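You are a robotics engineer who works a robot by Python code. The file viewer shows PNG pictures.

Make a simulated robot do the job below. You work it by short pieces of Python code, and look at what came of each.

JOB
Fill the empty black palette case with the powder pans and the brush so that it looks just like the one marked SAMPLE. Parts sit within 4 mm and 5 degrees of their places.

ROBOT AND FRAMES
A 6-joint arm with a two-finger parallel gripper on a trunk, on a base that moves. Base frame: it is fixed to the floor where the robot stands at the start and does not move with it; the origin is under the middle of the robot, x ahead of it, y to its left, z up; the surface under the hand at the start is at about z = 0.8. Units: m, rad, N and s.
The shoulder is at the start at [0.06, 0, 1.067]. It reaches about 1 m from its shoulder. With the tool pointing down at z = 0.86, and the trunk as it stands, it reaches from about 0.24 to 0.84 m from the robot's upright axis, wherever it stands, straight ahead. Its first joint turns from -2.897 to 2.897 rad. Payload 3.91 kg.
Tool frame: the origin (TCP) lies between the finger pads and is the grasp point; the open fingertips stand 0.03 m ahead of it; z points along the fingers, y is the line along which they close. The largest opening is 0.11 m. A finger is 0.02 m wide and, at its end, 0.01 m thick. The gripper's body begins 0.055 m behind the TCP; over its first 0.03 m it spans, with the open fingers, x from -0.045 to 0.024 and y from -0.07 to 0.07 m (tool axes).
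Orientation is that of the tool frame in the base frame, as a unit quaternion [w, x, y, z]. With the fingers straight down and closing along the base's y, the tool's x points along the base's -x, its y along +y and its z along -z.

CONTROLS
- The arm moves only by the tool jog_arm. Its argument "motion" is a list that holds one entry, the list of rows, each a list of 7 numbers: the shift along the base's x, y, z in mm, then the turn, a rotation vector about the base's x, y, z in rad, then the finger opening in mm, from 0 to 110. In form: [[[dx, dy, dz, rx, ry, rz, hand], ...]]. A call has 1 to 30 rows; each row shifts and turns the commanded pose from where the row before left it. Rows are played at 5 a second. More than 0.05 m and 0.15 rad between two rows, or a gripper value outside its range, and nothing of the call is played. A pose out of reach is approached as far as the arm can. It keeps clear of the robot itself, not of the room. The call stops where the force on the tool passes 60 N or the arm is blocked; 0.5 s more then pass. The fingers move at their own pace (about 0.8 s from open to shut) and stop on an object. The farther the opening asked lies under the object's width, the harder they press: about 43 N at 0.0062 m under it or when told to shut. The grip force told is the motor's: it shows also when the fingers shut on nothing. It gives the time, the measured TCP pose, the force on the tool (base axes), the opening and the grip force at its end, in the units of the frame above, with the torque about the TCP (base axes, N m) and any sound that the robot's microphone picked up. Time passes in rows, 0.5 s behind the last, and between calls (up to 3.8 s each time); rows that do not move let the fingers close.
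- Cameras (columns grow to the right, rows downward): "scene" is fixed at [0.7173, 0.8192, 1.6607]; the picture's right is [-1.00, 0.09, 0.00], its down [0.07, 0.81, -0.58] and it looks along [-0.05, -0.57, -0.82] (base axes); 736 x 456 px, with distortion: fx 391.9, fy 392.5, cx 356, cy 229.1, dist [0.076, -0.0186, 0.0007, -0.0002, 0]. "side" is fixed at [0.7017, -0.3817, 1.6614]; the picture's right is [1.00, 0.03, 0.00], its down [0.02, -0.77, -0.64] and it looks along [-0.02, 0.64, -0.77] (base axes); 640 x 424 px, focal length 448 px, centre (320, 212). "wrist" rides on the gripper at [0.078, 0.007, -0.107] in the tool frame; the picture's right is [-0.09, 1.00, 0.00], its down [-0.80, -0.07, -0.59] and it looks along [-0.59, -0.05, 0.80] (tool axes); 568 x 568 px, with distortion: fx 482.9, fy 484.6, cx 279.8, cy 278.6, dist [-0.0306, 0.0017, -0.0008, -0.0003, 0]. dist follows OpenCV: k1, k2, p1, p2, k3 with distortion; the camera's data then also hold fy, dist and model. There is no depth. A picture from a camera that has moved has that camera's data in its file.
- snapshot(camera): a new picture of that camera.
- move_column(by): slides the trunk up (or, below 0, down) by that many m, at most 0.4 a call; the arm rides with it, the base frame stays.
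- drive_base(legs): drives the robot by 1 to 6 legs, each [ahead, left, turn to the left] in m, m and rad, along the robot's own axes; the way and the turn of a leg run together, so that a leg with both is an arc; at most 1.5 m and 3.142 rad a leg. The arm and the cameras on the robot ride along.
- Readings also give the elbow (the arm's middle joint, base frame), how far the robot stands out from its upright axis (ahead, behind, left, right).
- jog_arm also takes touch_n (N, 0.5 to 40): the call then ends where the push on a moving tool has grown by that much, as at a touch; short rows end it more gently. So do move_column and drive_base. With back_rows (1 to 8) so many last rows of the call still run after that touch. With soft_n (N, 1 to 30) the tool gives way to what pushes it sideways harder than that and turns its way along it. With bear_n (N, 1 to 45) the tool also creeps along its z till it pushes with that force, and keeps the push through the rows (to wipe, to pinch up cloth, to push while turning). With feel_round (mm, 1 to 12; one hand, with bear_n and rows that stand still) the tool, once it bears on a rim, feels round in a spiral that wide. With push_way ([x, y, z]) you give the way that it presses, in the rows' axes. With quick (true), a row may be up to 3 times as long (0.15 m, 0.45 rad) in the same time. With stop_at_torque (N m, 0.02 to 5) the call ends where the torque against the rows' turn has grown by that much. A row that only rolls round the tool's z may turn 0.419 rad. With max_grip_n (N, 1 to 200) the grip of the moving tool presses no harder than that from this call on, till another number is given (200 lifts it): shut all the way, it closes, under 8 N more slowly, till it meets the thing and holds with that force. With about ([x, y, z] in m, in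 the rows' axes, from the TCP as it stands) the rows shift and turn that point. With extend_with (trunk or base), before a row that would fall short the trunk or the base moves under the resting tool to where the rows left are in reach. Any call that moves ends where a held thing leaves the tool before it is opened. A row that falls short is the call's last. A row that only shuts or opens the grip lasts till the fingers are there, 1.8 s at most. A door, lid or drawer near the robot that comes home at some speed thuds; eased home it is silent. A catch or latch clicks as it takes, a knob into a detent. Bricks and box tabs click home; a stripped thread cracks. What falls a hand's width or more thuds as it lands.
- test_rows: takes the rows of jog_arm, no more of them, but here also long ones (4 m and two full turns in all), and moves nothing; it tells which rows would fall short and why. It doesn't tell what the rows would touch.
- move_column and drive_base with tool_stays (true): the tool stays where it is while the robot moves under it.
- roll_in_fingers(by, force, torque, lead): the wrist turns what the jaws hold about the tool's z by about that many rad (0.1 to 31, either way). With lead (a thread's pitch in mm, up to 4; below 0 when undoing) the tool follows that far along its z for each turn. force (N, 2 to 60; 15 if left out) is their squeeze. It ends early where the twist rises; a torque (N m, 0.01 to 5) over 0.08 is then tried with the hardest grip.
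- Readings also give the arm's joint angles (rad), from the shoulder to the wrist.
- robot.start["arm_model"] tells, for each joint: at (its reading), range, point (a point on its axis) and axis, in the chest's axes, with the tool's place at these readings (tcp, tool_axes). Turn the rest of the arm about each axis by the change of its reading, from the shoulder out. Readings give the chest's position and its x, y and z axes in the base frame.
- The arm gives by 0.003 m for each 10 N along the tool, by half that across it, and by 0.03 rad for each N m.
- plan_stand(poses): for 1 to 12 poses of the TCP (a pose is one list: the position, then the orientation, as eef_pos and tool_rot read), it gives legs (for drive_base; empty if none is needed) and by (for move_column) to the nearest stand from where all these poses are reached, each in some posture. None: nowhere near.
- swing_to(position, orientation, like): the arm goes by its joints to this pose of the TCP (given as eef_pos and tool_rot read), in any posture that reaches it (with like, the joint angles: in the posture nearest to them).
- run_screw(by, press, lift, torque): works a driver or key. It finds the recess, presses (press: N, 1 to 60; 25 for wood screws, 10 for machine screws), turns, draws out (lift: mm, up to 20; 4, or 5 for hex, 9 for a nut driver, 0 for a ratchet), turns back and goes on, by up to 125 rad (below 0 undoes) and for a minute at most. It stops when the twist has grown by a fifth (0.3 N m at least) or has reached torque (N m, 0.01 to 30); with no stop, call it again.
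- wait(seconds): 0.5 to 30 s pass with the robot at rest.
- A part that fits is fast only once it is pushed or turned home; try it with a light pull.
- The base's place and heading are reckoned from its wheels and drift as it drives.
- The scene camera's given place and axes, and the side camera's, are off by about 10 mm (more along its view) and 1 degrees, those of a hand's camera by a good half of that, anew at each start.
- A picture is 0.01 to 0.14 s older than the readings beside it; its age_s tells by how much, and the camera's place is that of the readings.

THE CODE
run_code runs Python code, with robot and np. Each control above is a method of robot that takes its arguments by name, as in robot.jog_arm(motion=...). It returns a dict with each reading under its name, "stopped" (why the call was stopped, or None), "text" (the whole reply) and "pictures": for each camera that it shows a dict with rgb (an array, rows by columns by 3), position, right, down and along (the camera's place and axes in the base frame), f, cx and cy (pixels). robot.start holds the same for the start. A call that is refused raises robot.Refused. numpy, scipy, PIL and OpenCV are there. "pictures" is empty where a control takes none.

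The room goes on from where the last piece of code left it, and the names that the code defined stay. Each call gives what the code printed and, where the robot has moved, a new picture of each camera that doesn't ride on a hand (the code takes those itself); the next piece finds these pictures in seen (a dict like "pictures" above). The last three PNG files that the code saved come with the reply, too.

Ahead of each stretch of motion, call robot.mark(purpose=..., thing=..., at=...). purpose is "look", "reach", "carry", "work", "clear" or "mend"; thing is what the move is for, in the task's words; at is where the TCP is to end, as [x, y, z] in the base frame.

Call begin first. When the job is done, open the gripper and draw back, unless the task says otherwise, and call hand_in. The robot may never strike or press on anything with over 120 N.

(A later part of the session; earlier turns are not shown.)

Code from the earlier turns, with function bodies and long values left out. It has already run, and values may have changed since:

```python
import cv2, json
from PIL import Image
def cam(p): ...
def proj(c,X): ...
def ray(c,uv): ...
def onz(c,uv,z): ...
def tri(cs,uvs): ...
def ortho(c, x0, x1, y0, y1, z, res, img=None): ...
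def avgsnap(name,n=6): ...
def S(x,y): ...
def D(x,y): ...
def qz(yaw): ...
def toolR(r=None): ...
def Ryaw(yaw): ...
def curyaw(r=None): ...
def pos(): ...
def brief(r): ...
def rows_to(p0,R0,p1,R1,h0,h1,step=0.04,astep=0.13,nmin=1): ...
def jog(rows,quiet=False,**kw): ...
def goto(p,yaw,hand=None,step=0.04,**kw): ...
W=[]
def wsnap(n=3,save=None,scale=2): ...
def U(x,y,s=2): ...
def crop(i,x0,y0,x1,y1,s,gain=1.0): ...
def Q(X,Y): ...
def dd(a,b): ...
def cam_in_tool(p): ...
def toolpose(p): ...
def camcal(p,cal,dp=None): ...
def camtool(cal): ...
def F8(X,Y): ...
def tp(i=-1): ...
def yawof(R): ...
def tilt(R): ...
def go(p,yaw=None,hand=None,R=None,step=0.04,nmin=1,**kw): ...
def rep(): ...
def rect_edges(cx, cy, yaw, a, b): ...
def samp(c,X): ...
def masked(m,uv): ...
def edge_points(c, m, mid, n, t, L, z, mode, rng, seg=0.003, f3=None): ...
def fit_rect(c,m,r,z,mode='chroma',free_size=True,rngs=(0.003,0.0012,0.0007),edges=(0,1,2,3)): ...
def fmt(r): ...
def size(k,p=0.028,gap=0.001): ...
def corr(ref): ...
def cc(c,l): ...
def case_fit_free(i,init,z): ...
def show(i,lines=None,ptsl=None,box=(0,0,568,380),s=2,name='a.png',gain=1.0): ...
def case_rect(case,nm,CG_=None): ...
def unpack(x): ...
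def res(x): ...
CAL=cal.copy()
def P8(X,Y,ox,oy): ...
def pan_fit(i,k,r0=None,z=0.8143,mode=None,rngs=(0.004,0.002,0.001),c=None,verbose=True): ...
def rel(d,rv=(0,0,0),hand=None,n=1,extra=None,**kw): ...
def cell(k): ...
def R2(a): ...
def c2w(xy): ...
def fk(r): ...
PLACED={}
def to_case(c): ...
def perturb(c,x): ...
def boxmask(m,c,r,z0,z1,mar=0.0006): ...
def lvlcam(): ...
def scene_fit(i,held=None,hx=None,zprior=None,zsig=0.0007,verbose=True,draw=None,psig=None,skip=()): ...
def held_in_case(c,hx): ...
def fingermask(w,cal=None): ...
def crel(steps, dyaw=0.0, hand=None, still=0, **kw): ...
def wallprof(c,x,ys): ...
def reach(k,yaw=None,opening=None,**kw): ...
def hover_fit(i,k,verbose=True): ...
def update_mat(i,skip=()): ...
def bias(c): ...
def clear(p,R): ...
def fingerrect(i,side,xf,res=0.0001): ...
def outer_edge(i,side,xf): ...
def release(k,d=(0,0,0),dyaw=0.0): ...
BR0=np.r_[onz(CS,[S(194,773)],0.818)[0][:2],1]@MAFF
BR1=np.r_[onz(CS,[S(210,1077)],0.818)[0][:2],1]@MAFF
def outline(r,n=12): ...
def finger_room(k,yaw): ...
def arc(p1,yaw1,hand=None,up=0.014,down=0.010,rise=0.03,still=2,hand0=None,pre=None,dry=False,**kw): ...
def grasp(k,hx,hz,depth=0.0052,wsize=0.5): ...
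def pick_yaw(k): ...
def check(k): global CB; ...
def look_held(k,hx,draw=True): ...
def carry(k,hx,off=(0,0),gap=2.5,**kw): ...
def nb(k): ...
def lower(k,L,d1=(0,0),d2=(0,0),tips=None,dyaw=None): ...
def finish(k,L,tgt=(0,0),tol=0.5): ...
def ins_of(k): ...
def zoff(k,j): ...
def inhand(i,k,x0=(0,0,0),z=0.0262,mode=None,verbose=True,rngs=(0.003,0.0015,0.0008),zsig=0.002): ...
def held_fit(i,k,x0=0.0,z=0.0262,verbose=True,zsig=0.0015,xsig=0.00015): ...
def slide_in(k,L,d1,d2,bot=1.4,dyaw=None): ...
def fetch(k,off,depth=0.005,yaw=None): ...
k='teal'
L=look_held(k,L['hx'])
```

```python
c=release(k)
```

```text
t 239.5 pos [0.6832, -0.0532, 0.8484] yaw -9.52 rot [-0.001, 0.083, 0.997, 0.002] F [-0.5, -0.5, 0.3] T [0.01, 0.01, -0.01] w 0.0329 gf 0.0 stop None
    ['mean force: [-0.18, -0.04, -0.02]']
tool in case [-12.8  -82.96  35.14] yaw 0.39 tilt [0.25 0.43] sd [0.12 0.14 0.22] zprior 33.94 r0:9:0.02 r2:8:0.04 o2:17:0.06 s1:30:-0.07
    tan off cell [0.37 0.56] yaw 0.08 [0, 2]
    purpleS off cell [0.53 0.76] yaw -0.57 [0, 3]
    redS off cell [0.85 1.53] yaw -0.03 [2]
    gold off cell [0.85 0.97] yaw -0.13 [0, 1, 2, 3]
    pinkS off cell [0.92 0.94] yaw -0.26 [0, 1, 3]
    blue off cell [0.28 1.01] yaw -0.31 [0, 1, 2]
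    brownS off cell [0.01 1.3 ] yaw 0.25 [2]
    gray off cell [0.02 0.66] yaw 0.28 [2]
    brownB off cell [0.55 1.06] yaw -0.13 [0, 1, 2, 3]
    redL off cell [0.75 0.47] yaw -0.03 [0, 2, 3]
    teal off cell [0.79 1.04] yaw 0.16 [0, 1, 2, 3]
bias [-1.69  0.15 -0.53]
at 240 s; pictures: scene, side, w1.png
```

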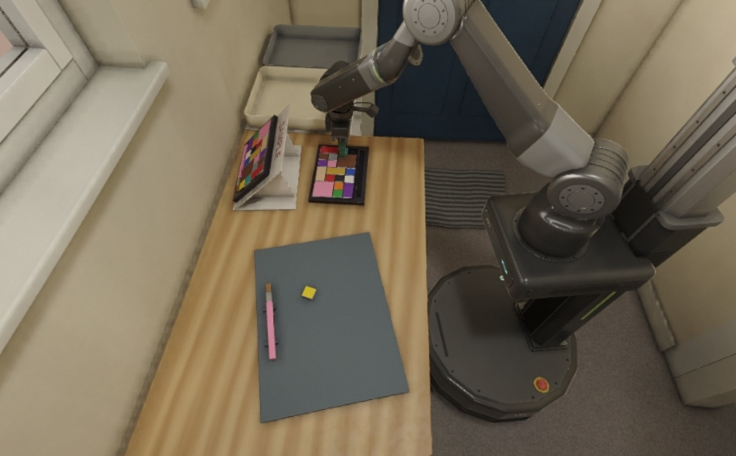

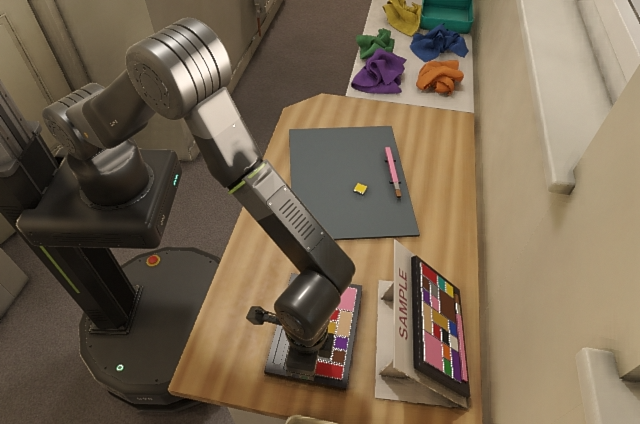

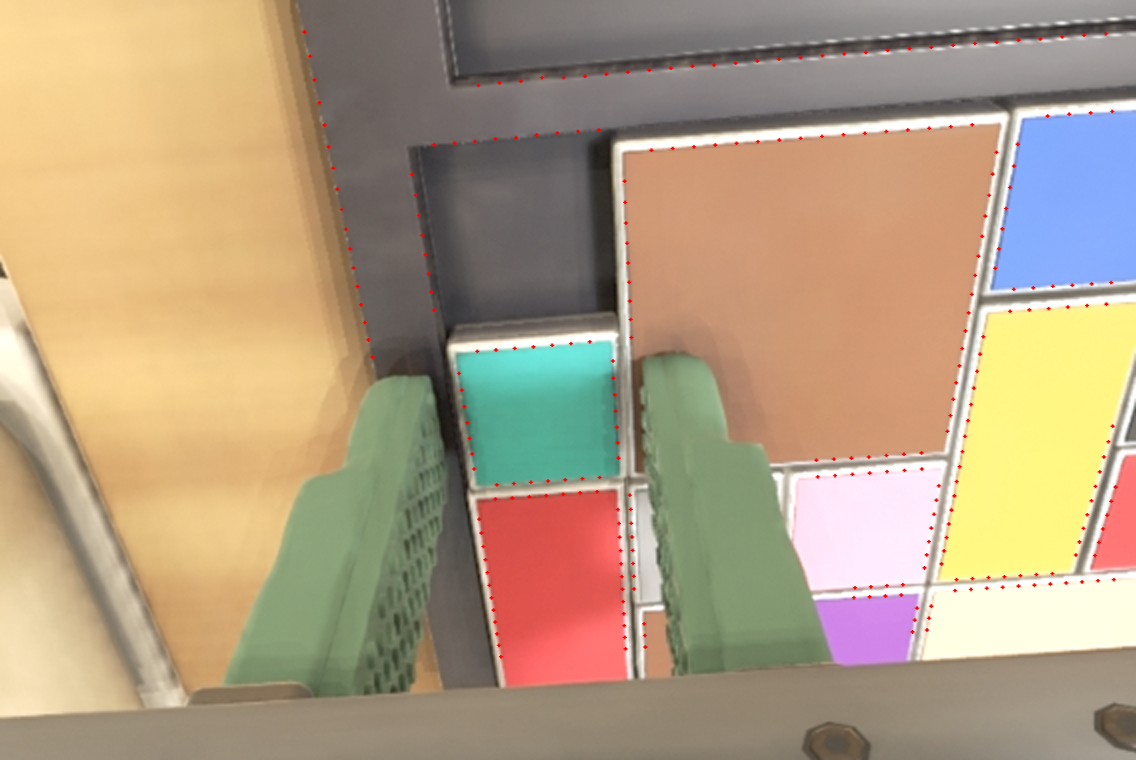

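```python
k='yellow'
L=fetch(k,(-0.9,-0.2),depth=0.0046)
```

```text
yellow [(-25.8, 55.8), (64.2, 49.6)]
t 243.8 pos [0.8007, 0.4056, 0.8584] yaw -25.77 rot [-0.001, 0.223, 0.975, 0.001] F [-0.3, 0.8, 0.2] T [0.0, -0.02, 0.01] w 0.0356 gf 0.1 stop None
    ['mean force: [-0.13, -0.29, -0.19]']
tool [0.7999 0.4068 0.858 ] yaw -25.70 tilt [0.04 0.03] | minus cmd [-1.51 -0.79 -0.87] [0.04 0.03 0.07] | eef-tool [ 0.85 -1.25  0.37]
yellow under hand x -0.17 y -1.70 yaw -0.30 depth -10.71 [7, 7, 7, 7] res 0.024 | flat x -0.0002 y -0.0017 yaw -0.28 a 25.02 b 24.85
height over the pan: by size 40.41, by pose 40.48
t 246.5 pos [0.8, 0.4054, 0.8436] yaw -25.77 rot [0.0, 0.223, 0.975, 0.004] F [0.0, -0.4, 0.6] T [0.0, 0.03, 0.0] w 0.0268 gf 12.6 stop None
    ['mean force: [-0.08, 0.12, -0.04]']
tool [0.8008 0.4048 0.8433] yaw -25.80 tilt [ 0.37 -0.19] | minus cmd [ 0.31 -1.32 -0.29] [ 0.37 -0.19  0.27] | eef-tool [-0.79  0.55  0.34]
yellow held x -0.21 y 0.03 yaw 0.36 depth 4.55 tilt 0.01 -0.20 inset 2.16 [8, 8, 8, 8]
t 251.0 pos [0.6545, -0.0505, 0.856] yaw -10.55 rot [-0.004, 0.092, 0.996, 0.0] F [0.2, 0.3, -0.2] T [-0.01, -0.02, -0.02] w 0.0268 gf 12.4 stop None
    ['mean force: [-0.09, -0.2, -0.54]']
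yellow held x -0.19 y 0.04 yaw 0.21 depth 4.72 tilt 0.07 -0.32 inset 2.20 [8, 8, 8, 8]
tool in case [-42.95 -85.6   42.26] yaw -0.67 tilt [0.03 0.19] sd [0.17 0.3  0.5 ] zprior 41.02 r0:9:-0.12 s0:31:0.22 s1:32:0.05
    redS off cell [0.85 1.48] yaw 0.05 [2]
    black off cell [1.12 0.53] yaw 0.00 [2]
    gold off cell [1.03 0.89] yaw -0.02 [0, 2, 3]
    pinkS off cell [1.02 0.86] yaw -0.21 [0, 3]
    blue off cell [0.41 0.89] yaw -0.37 [0, 1, 2]
    brownB off cell [0.67 0.88] yaw -0.20 [0, 1, 3]
    redL off cell [0.67 0.49] yaw -0.08 [0, 2]
    teal off cell [0.84 1.1 ] yaw 0.05 [1, 2]
>> off cell [-1.24 -1.54] yaw -0.46 bottom 6.98 tips 12.26 bias [-2.46 -1.26 -0.82] -0.10
at 251 s; pictures: scene, side, w0.png, w2.png, w1.png
```

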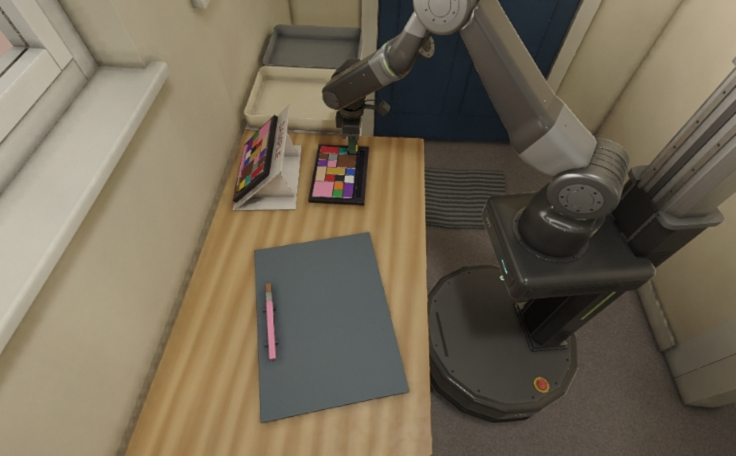

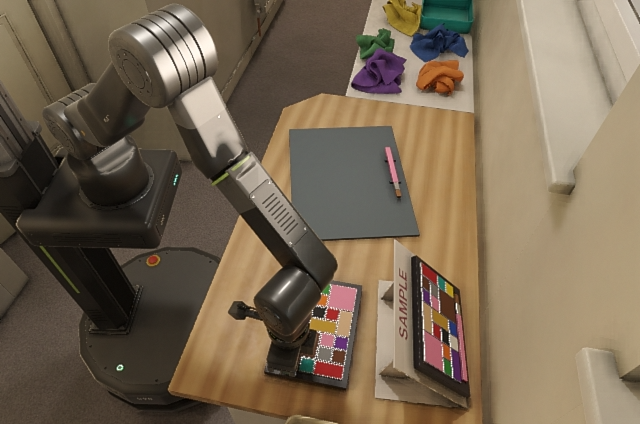

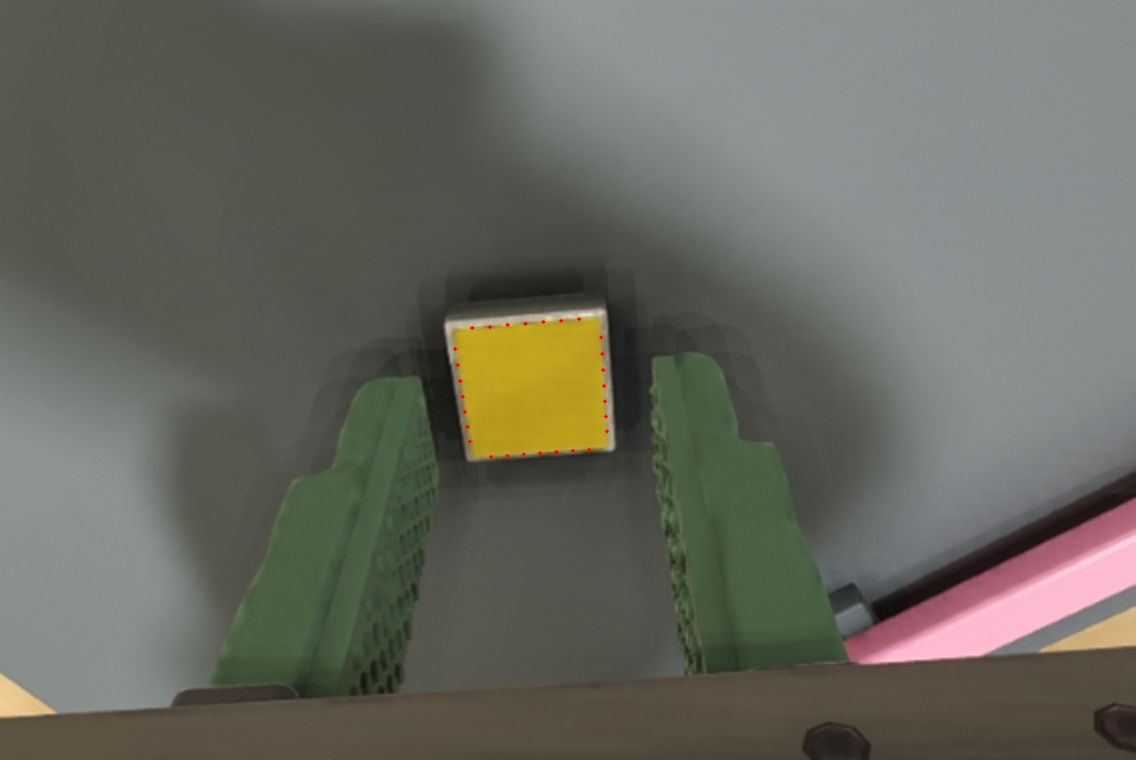

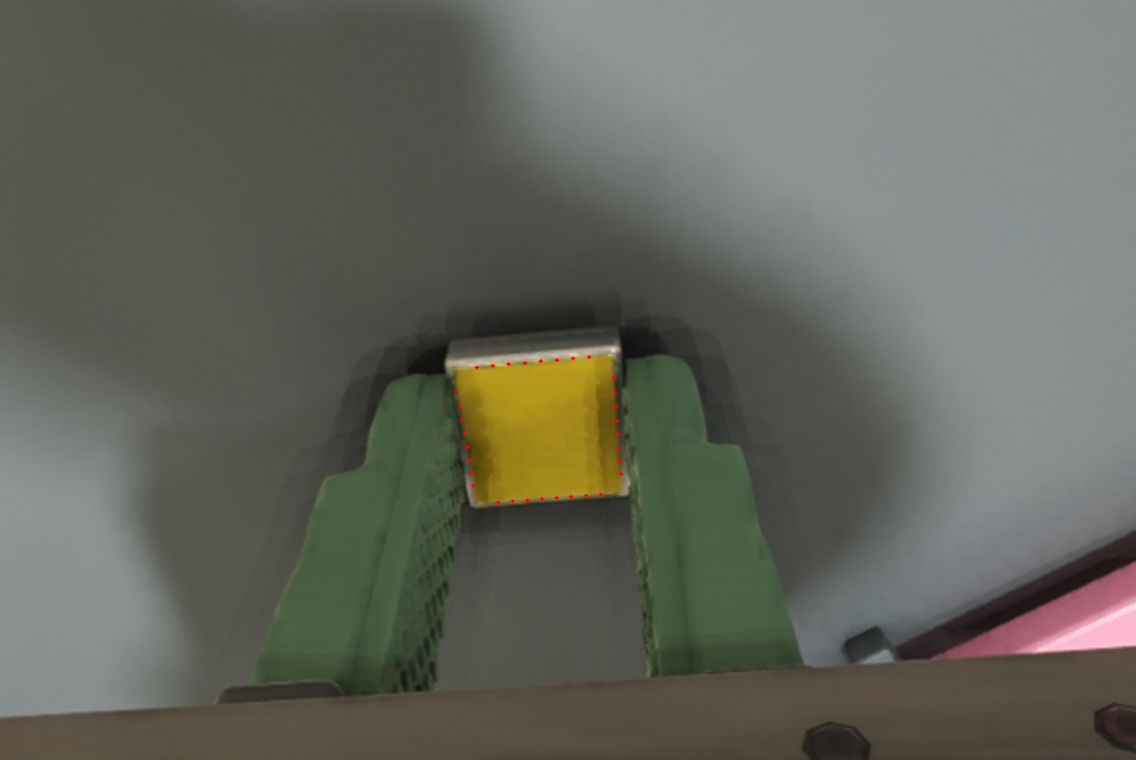

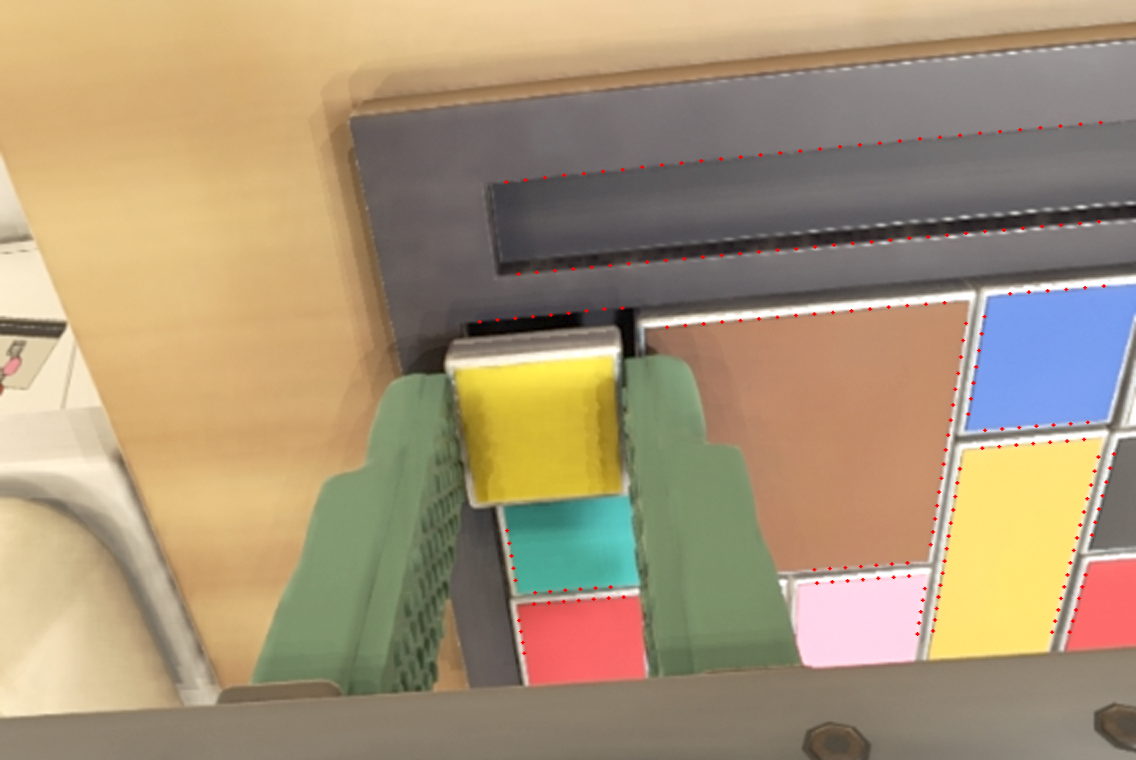

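```python
L=slide_in(k,L,(0.5,1.0),(0.9,0.6),bot=1.9)
```

```text
t 252.6 pos [0.6563, -0.0486, 0.8521] yaw -9.98 rot [-0.004, 0.087, 0.996, 0.0] F [0.6, -0.7, 0.9] T [0.02, 0.02, 0.05] w 0.0268 gf 12.4 stop None
    ['mean force: [-0.09, 0.05, 0.21]']
yellow held x -0.17 y 0.05 yaw 0.33 depth 4.68 tilt 0.05 -0.34 inset 2.21 [8, 8, 8, 8]
tool in case [-41.33 -83.14  37.21] yaw -0.12 tilt [0.14 0.29] sd [0.16 0.18 0.39] zprior 36.51 r0:8:-0.18 o2:12:0.03 s0:31:0.22 s1:32:0.07 s2:3:-0.07
    redS off cell [0.85 1.33] yaw 0.01 [2]
    black off cell [1.27 0.38] yaw 0.05 [1, 2]
    gold off cell [0.99 0.74] yaw 0.01 [0, 2, 3]
    pinkS off cell [0.93 0.76] yaw -0.09 [0, 3]
    blue off cell [0.41 0.71] yaw -0.26 [0, 1, 2, 3]
    brownB off cell [0.65 0.72] yaw -0.18 [0, 1, 3]
    redL off cell [0.65 0.42] yaw 0.03 [0, 2]
    teal off cell [0.83 0.95] yaw 0.07 [1, 2]
>> off cell [0.35 0.98] yaw 0.21 bottom 1.89 tips 7.21 bias [-2.1  -0.45 -0.79] -0.00
at 253 s; pictures: scene, side, w1.png
```

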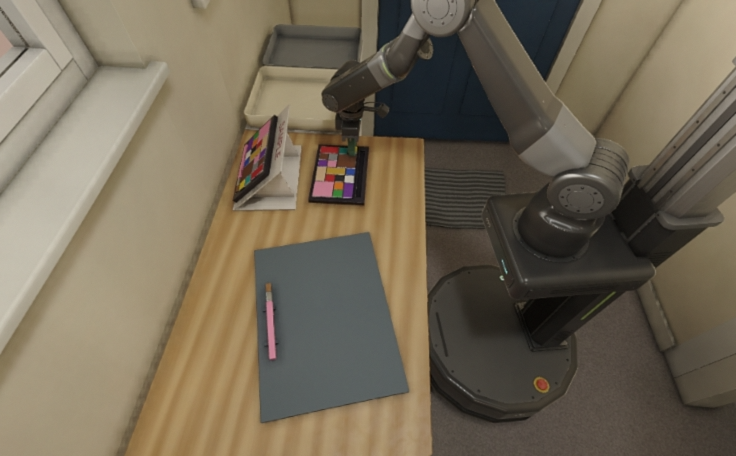

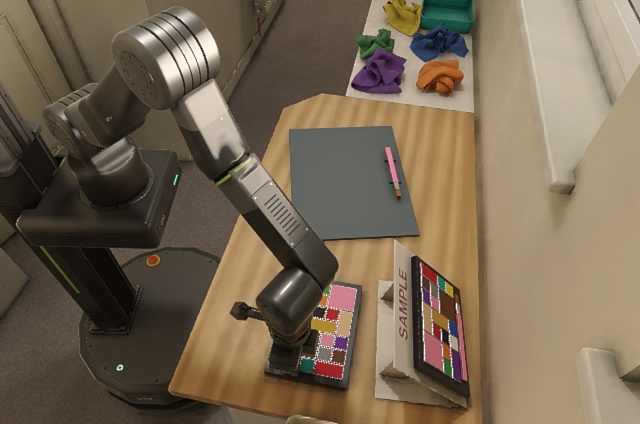

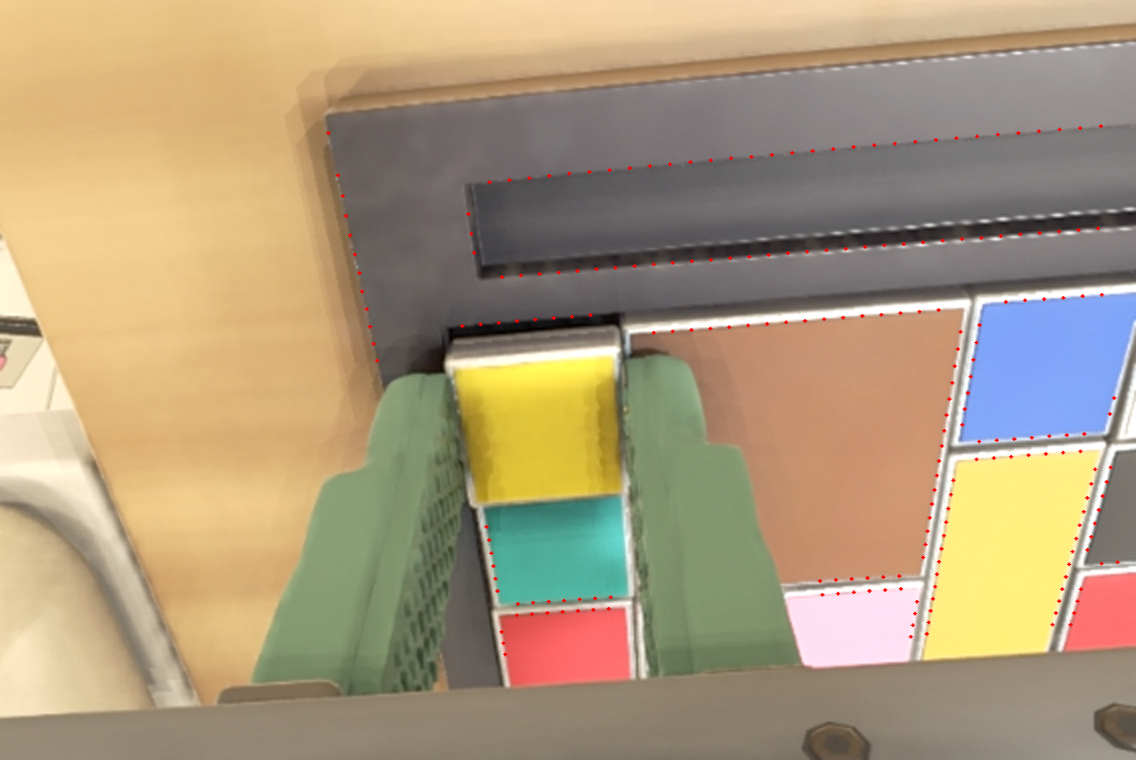

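```python
crel([(0.25,-0.2,-1.4),(0,0,-1.0)],still=2,touch_n=4.5)
L=look_held(k,L['hx'])
```

```text
t 253.6 pos [0.657, -0.0491, 0.8496] yaw -9.98 rot [-0.004, 0.087, 0.996, 0.0] F [-0.9, 0.7, -0.9] T [0.0, 0.02, -0.03] w 0.0268 gf 12.1 stop None
    ['mean force: [-0.27, 0.4, 0.03]']
yellow held x -0.14 y 0.05 yaw 0.39 depth 4.63 tilt 0.05 -0.30 inset 2.22 [8, 8, 8, 8]
tool in case [-40.58 -83.58  34.83] yaw -0.05 tilt [0.2  0.26] sd [0.17 0.17 0.35] zprior 34.68 o2:13:0.02 s0:31:0.18 s1:32:0.12 s2:3:-0.03
    redS off cell [0.85 1.41] yaw 0.00 [2]
    black off cell [1.12 0.42] yaw 0.01 [2]
    gold off cell [1.02 0.8 ] yaw 0.09 [0, 2, 3]
    pinkS off cell [1.   0.77] yaw -0.23 [0, 3]
    blue off cell [0.42 0.75] yaw -0.24 [0, 1, 2]
    brownB off cell [0.71 0.88] yaw -0.05 [0, 1, 3]
    redL off cell [0.72 0.42] yaw 0.44 [0, 2]
    teal off cell [1.02 0.69] yaw 0.30 [1, 2]
>> off cell [1.13 0.59] yaw 0.34 bottom -0.54 tips 4.83 bias [-1.65 -0.77 -0.77] 0.06
at 254 s; pictures: scene, side, w1.png
```

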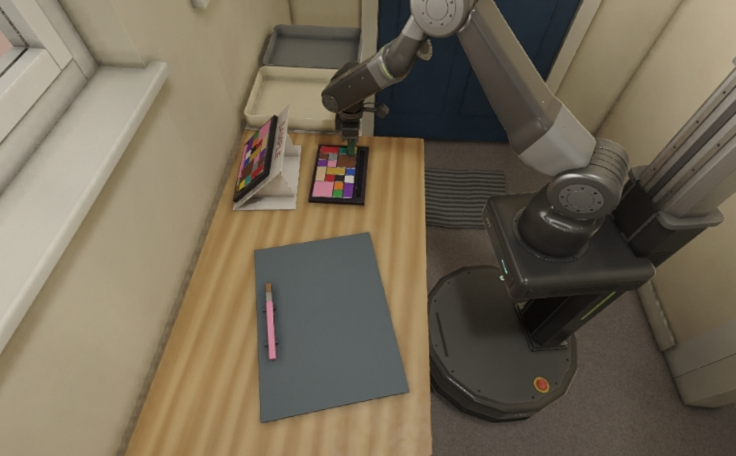

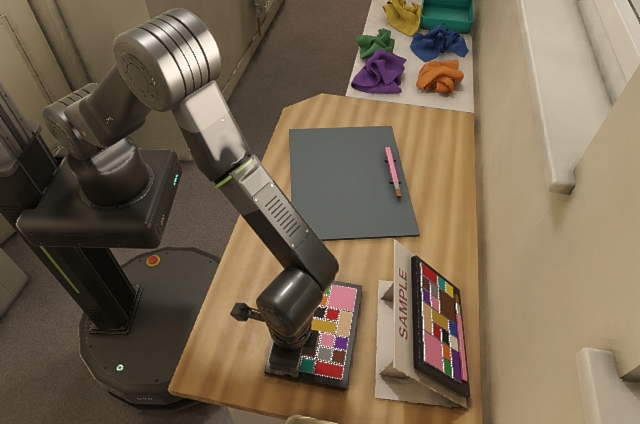

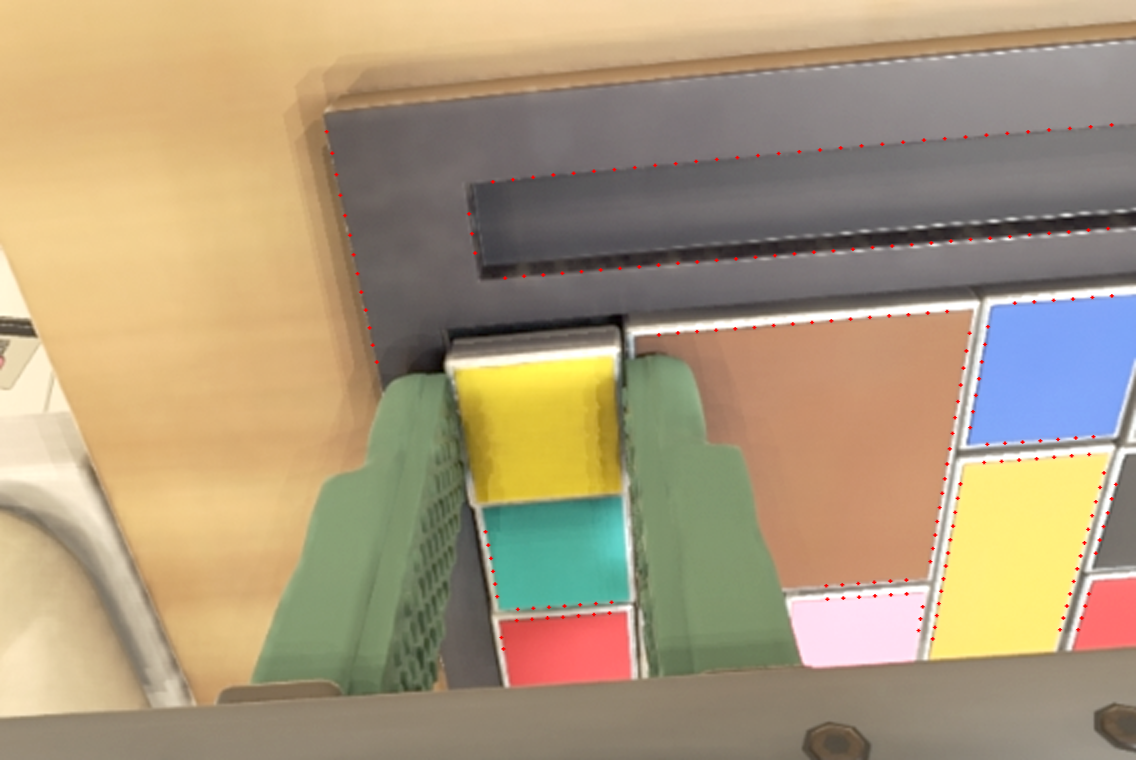

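```python
c=release(k)
```

```text
t 254.2 pos [0.6567, -0.0489, 0.8497] yaw -9.98 rot [-0.001, 0.087, 0.996, 0.001] F [-0.4, -0.5, -0.2] T [-0.01, -0.01, 0.02] w 0.0329 gf 0.1 stop None
    ['mean force: [0.33, 0.04, -0.15]']
tool in case [-41.03 -83.27  35.33] yaw -0.11 tilt [ 0.12 -0.09] sd [0.14 0.14 0.26] zprior 34.30 o2:12:0.14 s0:31:0.21 s1:32:0.11 s2:3:-0.11
    redS off cell [0.85 1.47] yaw 0.02 [2]
    black off cell [1.12 0.51] yaw 0.01 [2]
    gold off cell [1.06 0.88] yaw 0.01 [0, 2, 3]
    pinkS off cell [1.08 0.85] yaw -0.12 [0, 3]
    blue off cell [0.43 0.9 ] yaw -0.30 [0, 1, 2]
    gray off cell [0.02 0.48] yaw 0.37 [2]
    brownB off cell [0.74 1.01] yaw -0.12 [0, 1, 3]
    redL off cell [0.82 0.43] yaw 0.41 [0, 2, 3]
    teal off cell [1.17 0.84] yaw 0.11 [0, 1, 2, 3]
    yellow off cell [1.3  0.74] yaw 0.22 [0, 1, 2, 3]
bias [-2.04 -0.39 -0.26]
at 254 s; pictures: scene, side, w1.png
```

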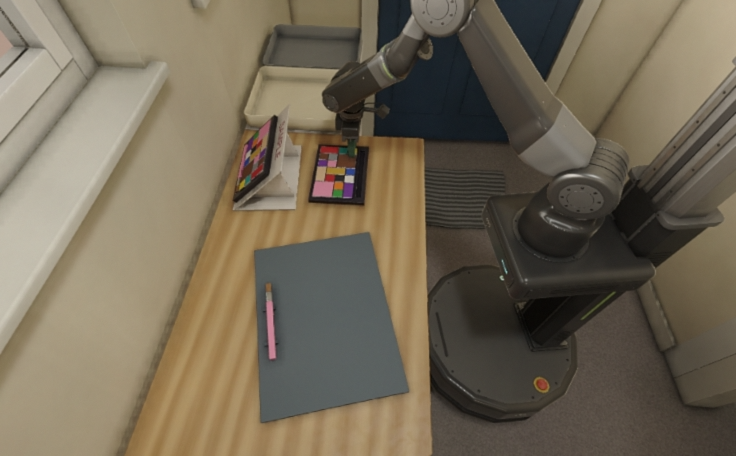

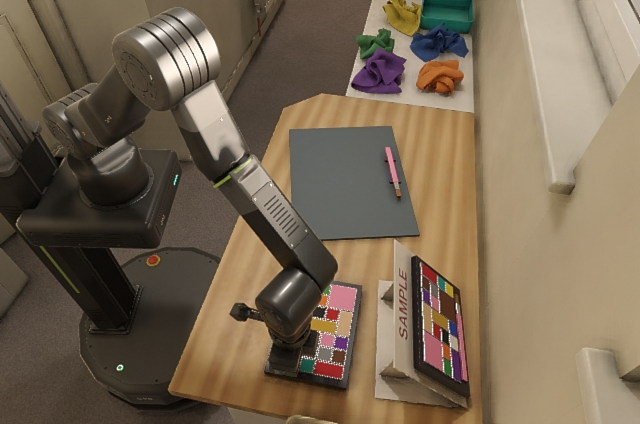

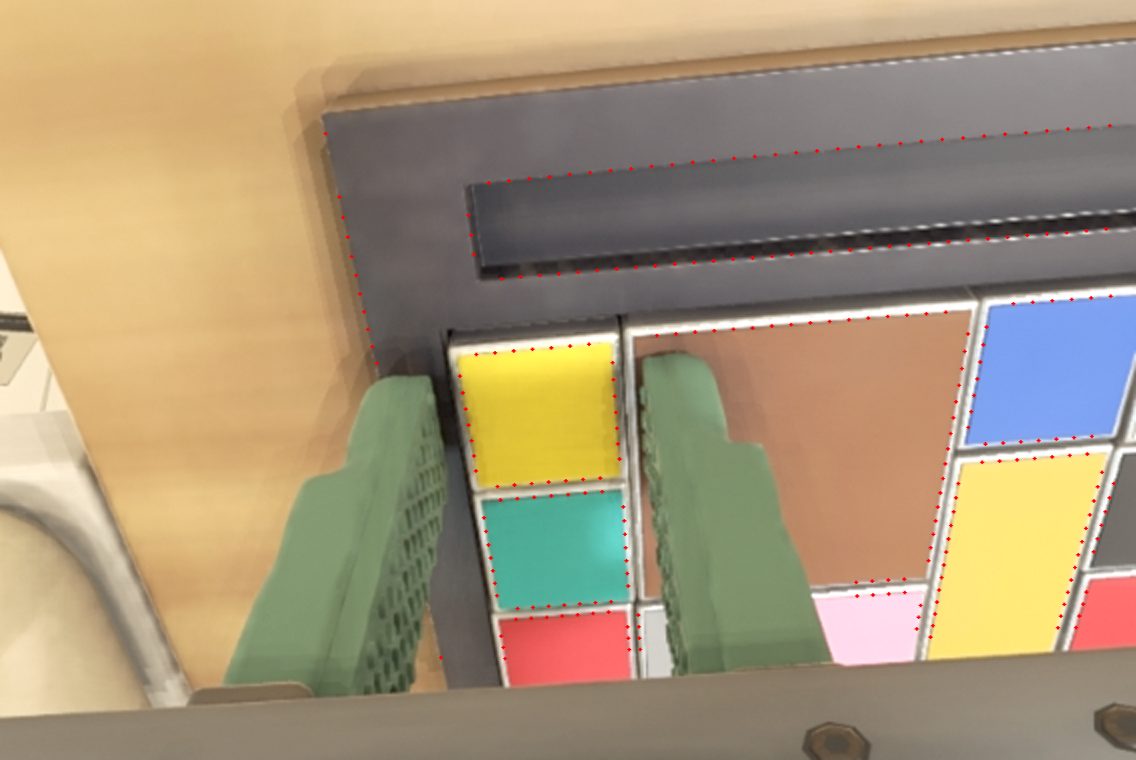

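```python
B0=np.r_[BR0[:2],0.822];B1=np.r_[BR1[:2],0.822]
cands=[]
for i in range(len(W)):
    c=camcal(W[i],CAL); P=np.linspace(B0,B1,19); 
    uv=np.array([proj(c,p) for p in P]).reshape(-1,2); m=fingermask(W[i]['w'])
    dep=(P-c['position'])@np.array(c['along'])
    vis=[(d>0.03 and 0<u<567 and 0<v<567 and not masked(m,np.array([u,v]))) for (u,v),d in zip(uv,dep)]
    if sum(vis)>3: cands.append(i); print(i,np.round(tp(i)[0],3),round(np.degrees(yawof(tp(i)[1]))),''.join('#' if v else '.' for v in vis))
```

```text
Traceback (most recent call last):
  File "code98", line 6, in <module>
    dep=(P-c['position'])@np.array(c['along'])
           ~^^^^^^^^^^^^
KeyError: 'position'
at 254 s; pictures: none, as the robot has not moved
```

```python
cands=[]
for i in range(len(W)):
    c=camcal(W[i],CAL); P=np.linspace(B0,B1,19); 
    uv=proj(c,P); m=fingermask(W[i]['w'])
    dep=(P-c['t'])@c['R'][2]
    vis=[(d>0.03 and 0<u<567 and 0<v<567 and not m[int(v),int(u)]) for (u,v),d in zip(uv,dep)]
    if sum(vis)>3: cands.append(i); print(i,np.round(tp(i)[0],3),round(np.degrees(yawof(tp(i)[1]))),''.join('#' if v else '.' for v in vis))
```

```text
56 [0.81  0.458 0.858] -47 .........#######...
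57 [0.81  0.461 0.843] -47 ..........#####....
103 [0.8   0.407 0.858] -26 ........####.......
at 254 s; pictures: none, as the robot has not moved
```

```python
Image.fromarray(np.hstack([crop(56,284,60,568,360,3,1.2),crop(57,284,60,568,360,3,1.2)])).save('a.png')
Image.fromarray(np.hstack([crop(103,368,180,568,360,4,1.2),crop(104,368,180,568,360,4,1.2)])).save('b.png')
def avg(camn,n=12):
    ims=[robot.snapshot(camera=camn)['pictures'][camn] for _ in range(n)]
    p=dict(ims[-1]); p['rgb']=np.clip(np.mean([q['rgb'].astype(float) for q in ims],0)+.5,0,255).astype(np.uint8); return p
SC=avg('scene'); SD=avg('side')
a=cv2.resize(SC['rgb'][275:367,245:297],None,fx=10,fy=10,interpolation=cv2.INTER_CUBIC)
b=cv2.resize(SD['rgb'][138:204,370:416],None,fx=14,fy=14,interpolation=cv2.INTER_CUBIC)[:920]
s_=cv2.resize(SD['rgb'][280:395,435:480],None,fx=8,fy=8,interpolation=cv2.INTER_CUBIC)
Image.fromarray(np.hstack([a,b,s_])).save('c.png')
```

```text
at 254 s; pictures: a.png, b.png, c.png
```

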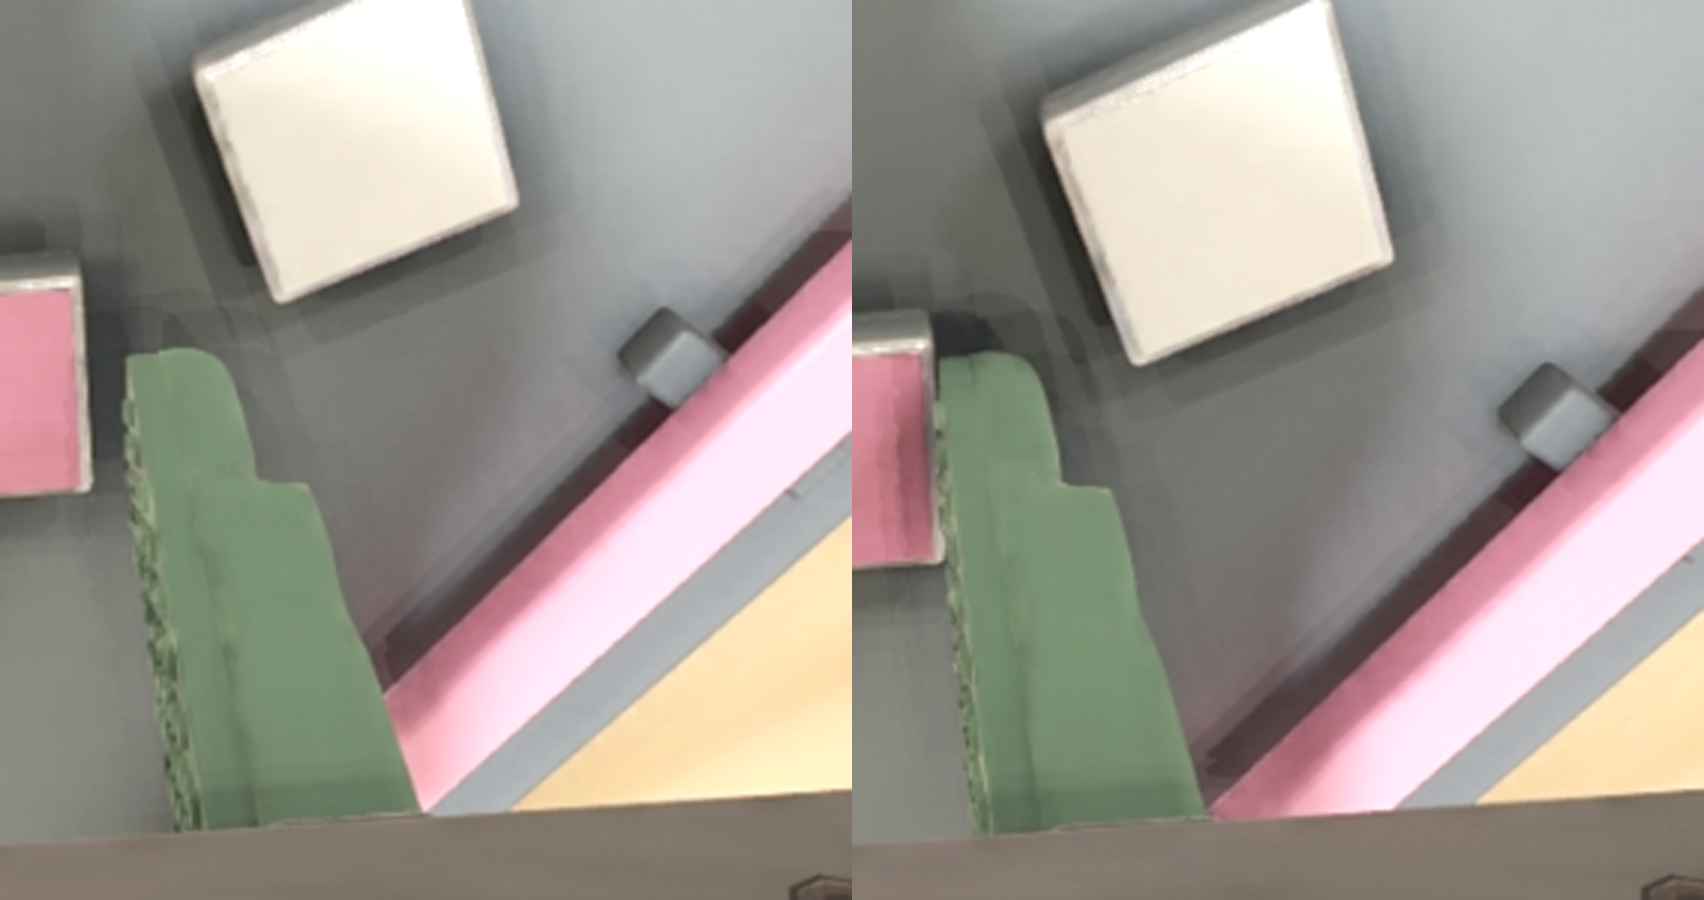

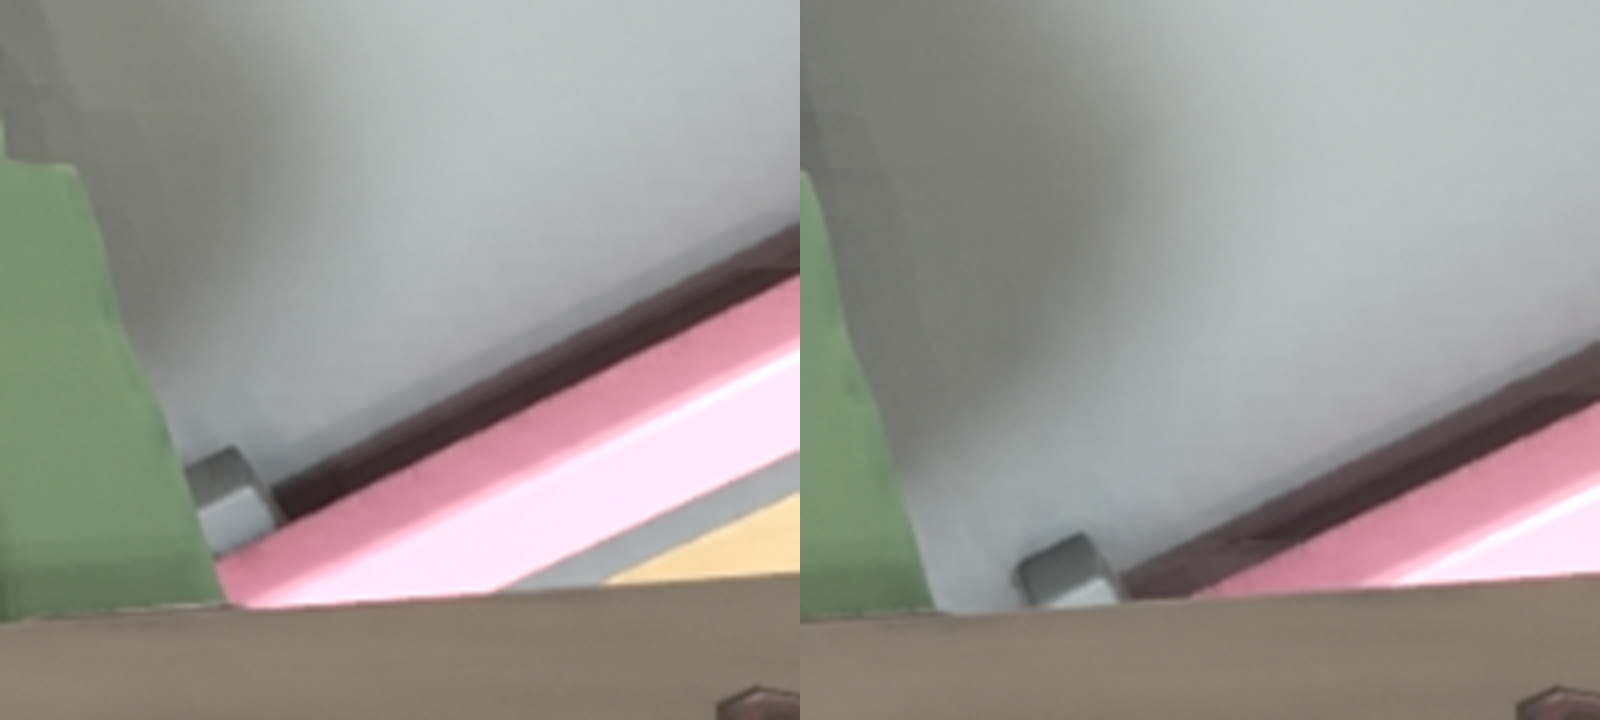

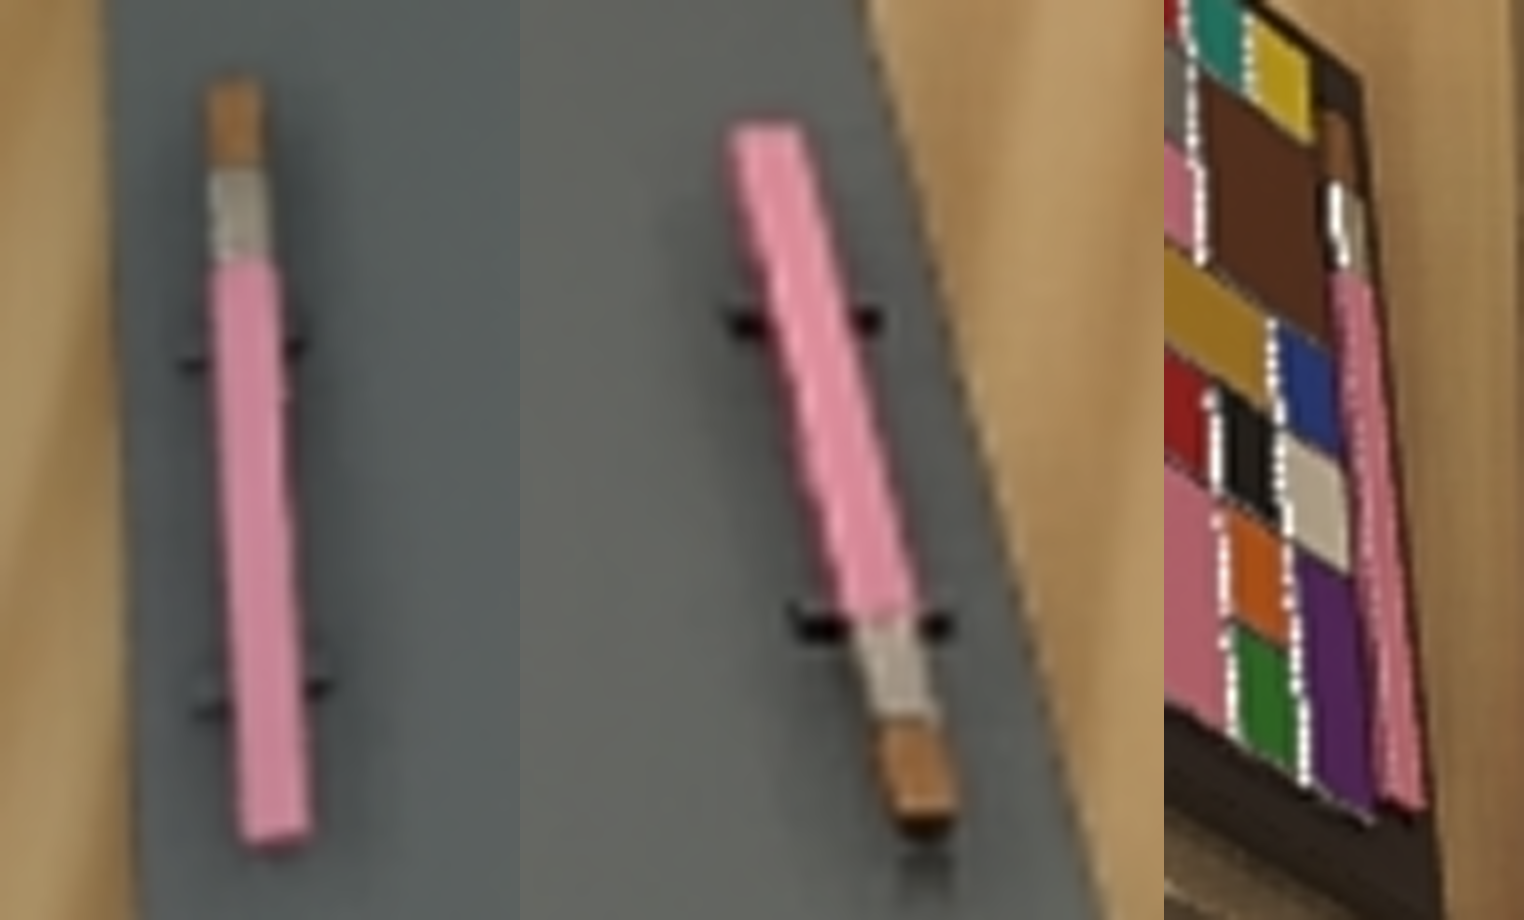

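```python
Image.fromarray(np.hstack([crop(56,480,150,560,240,10,1.0),crop(57,490,165,568,255,10,1.0)])).save('a.png')
for i in (56,57,103,104): print(i,camcal(W[i],CAL)['t'], W[i]['eef'], tp(i)[0])
```

```text
56 [0.7652997  0.52085302 0.9699895 ] [0.8099 0.4586 0.8577] [0.80999715 0.45774201 0.85766212]
57 [0.76559719 0.52389843 0.95511344] [0.8108 0.4601 0.8426] [0.8102042  0.46102756 0.84261557]
103 [0.73522868 0.44947917 0.97030362] [0.8007 0.4056 0.8584] [0.79985241 0.40684899 0.85803277]
104 [0.73581739 0.44694959 0.95553011] [0.8    0.4054 0.8436] [0.80079233 0.40484999 0.84326175]
at 254 s; pictures: a.png
```

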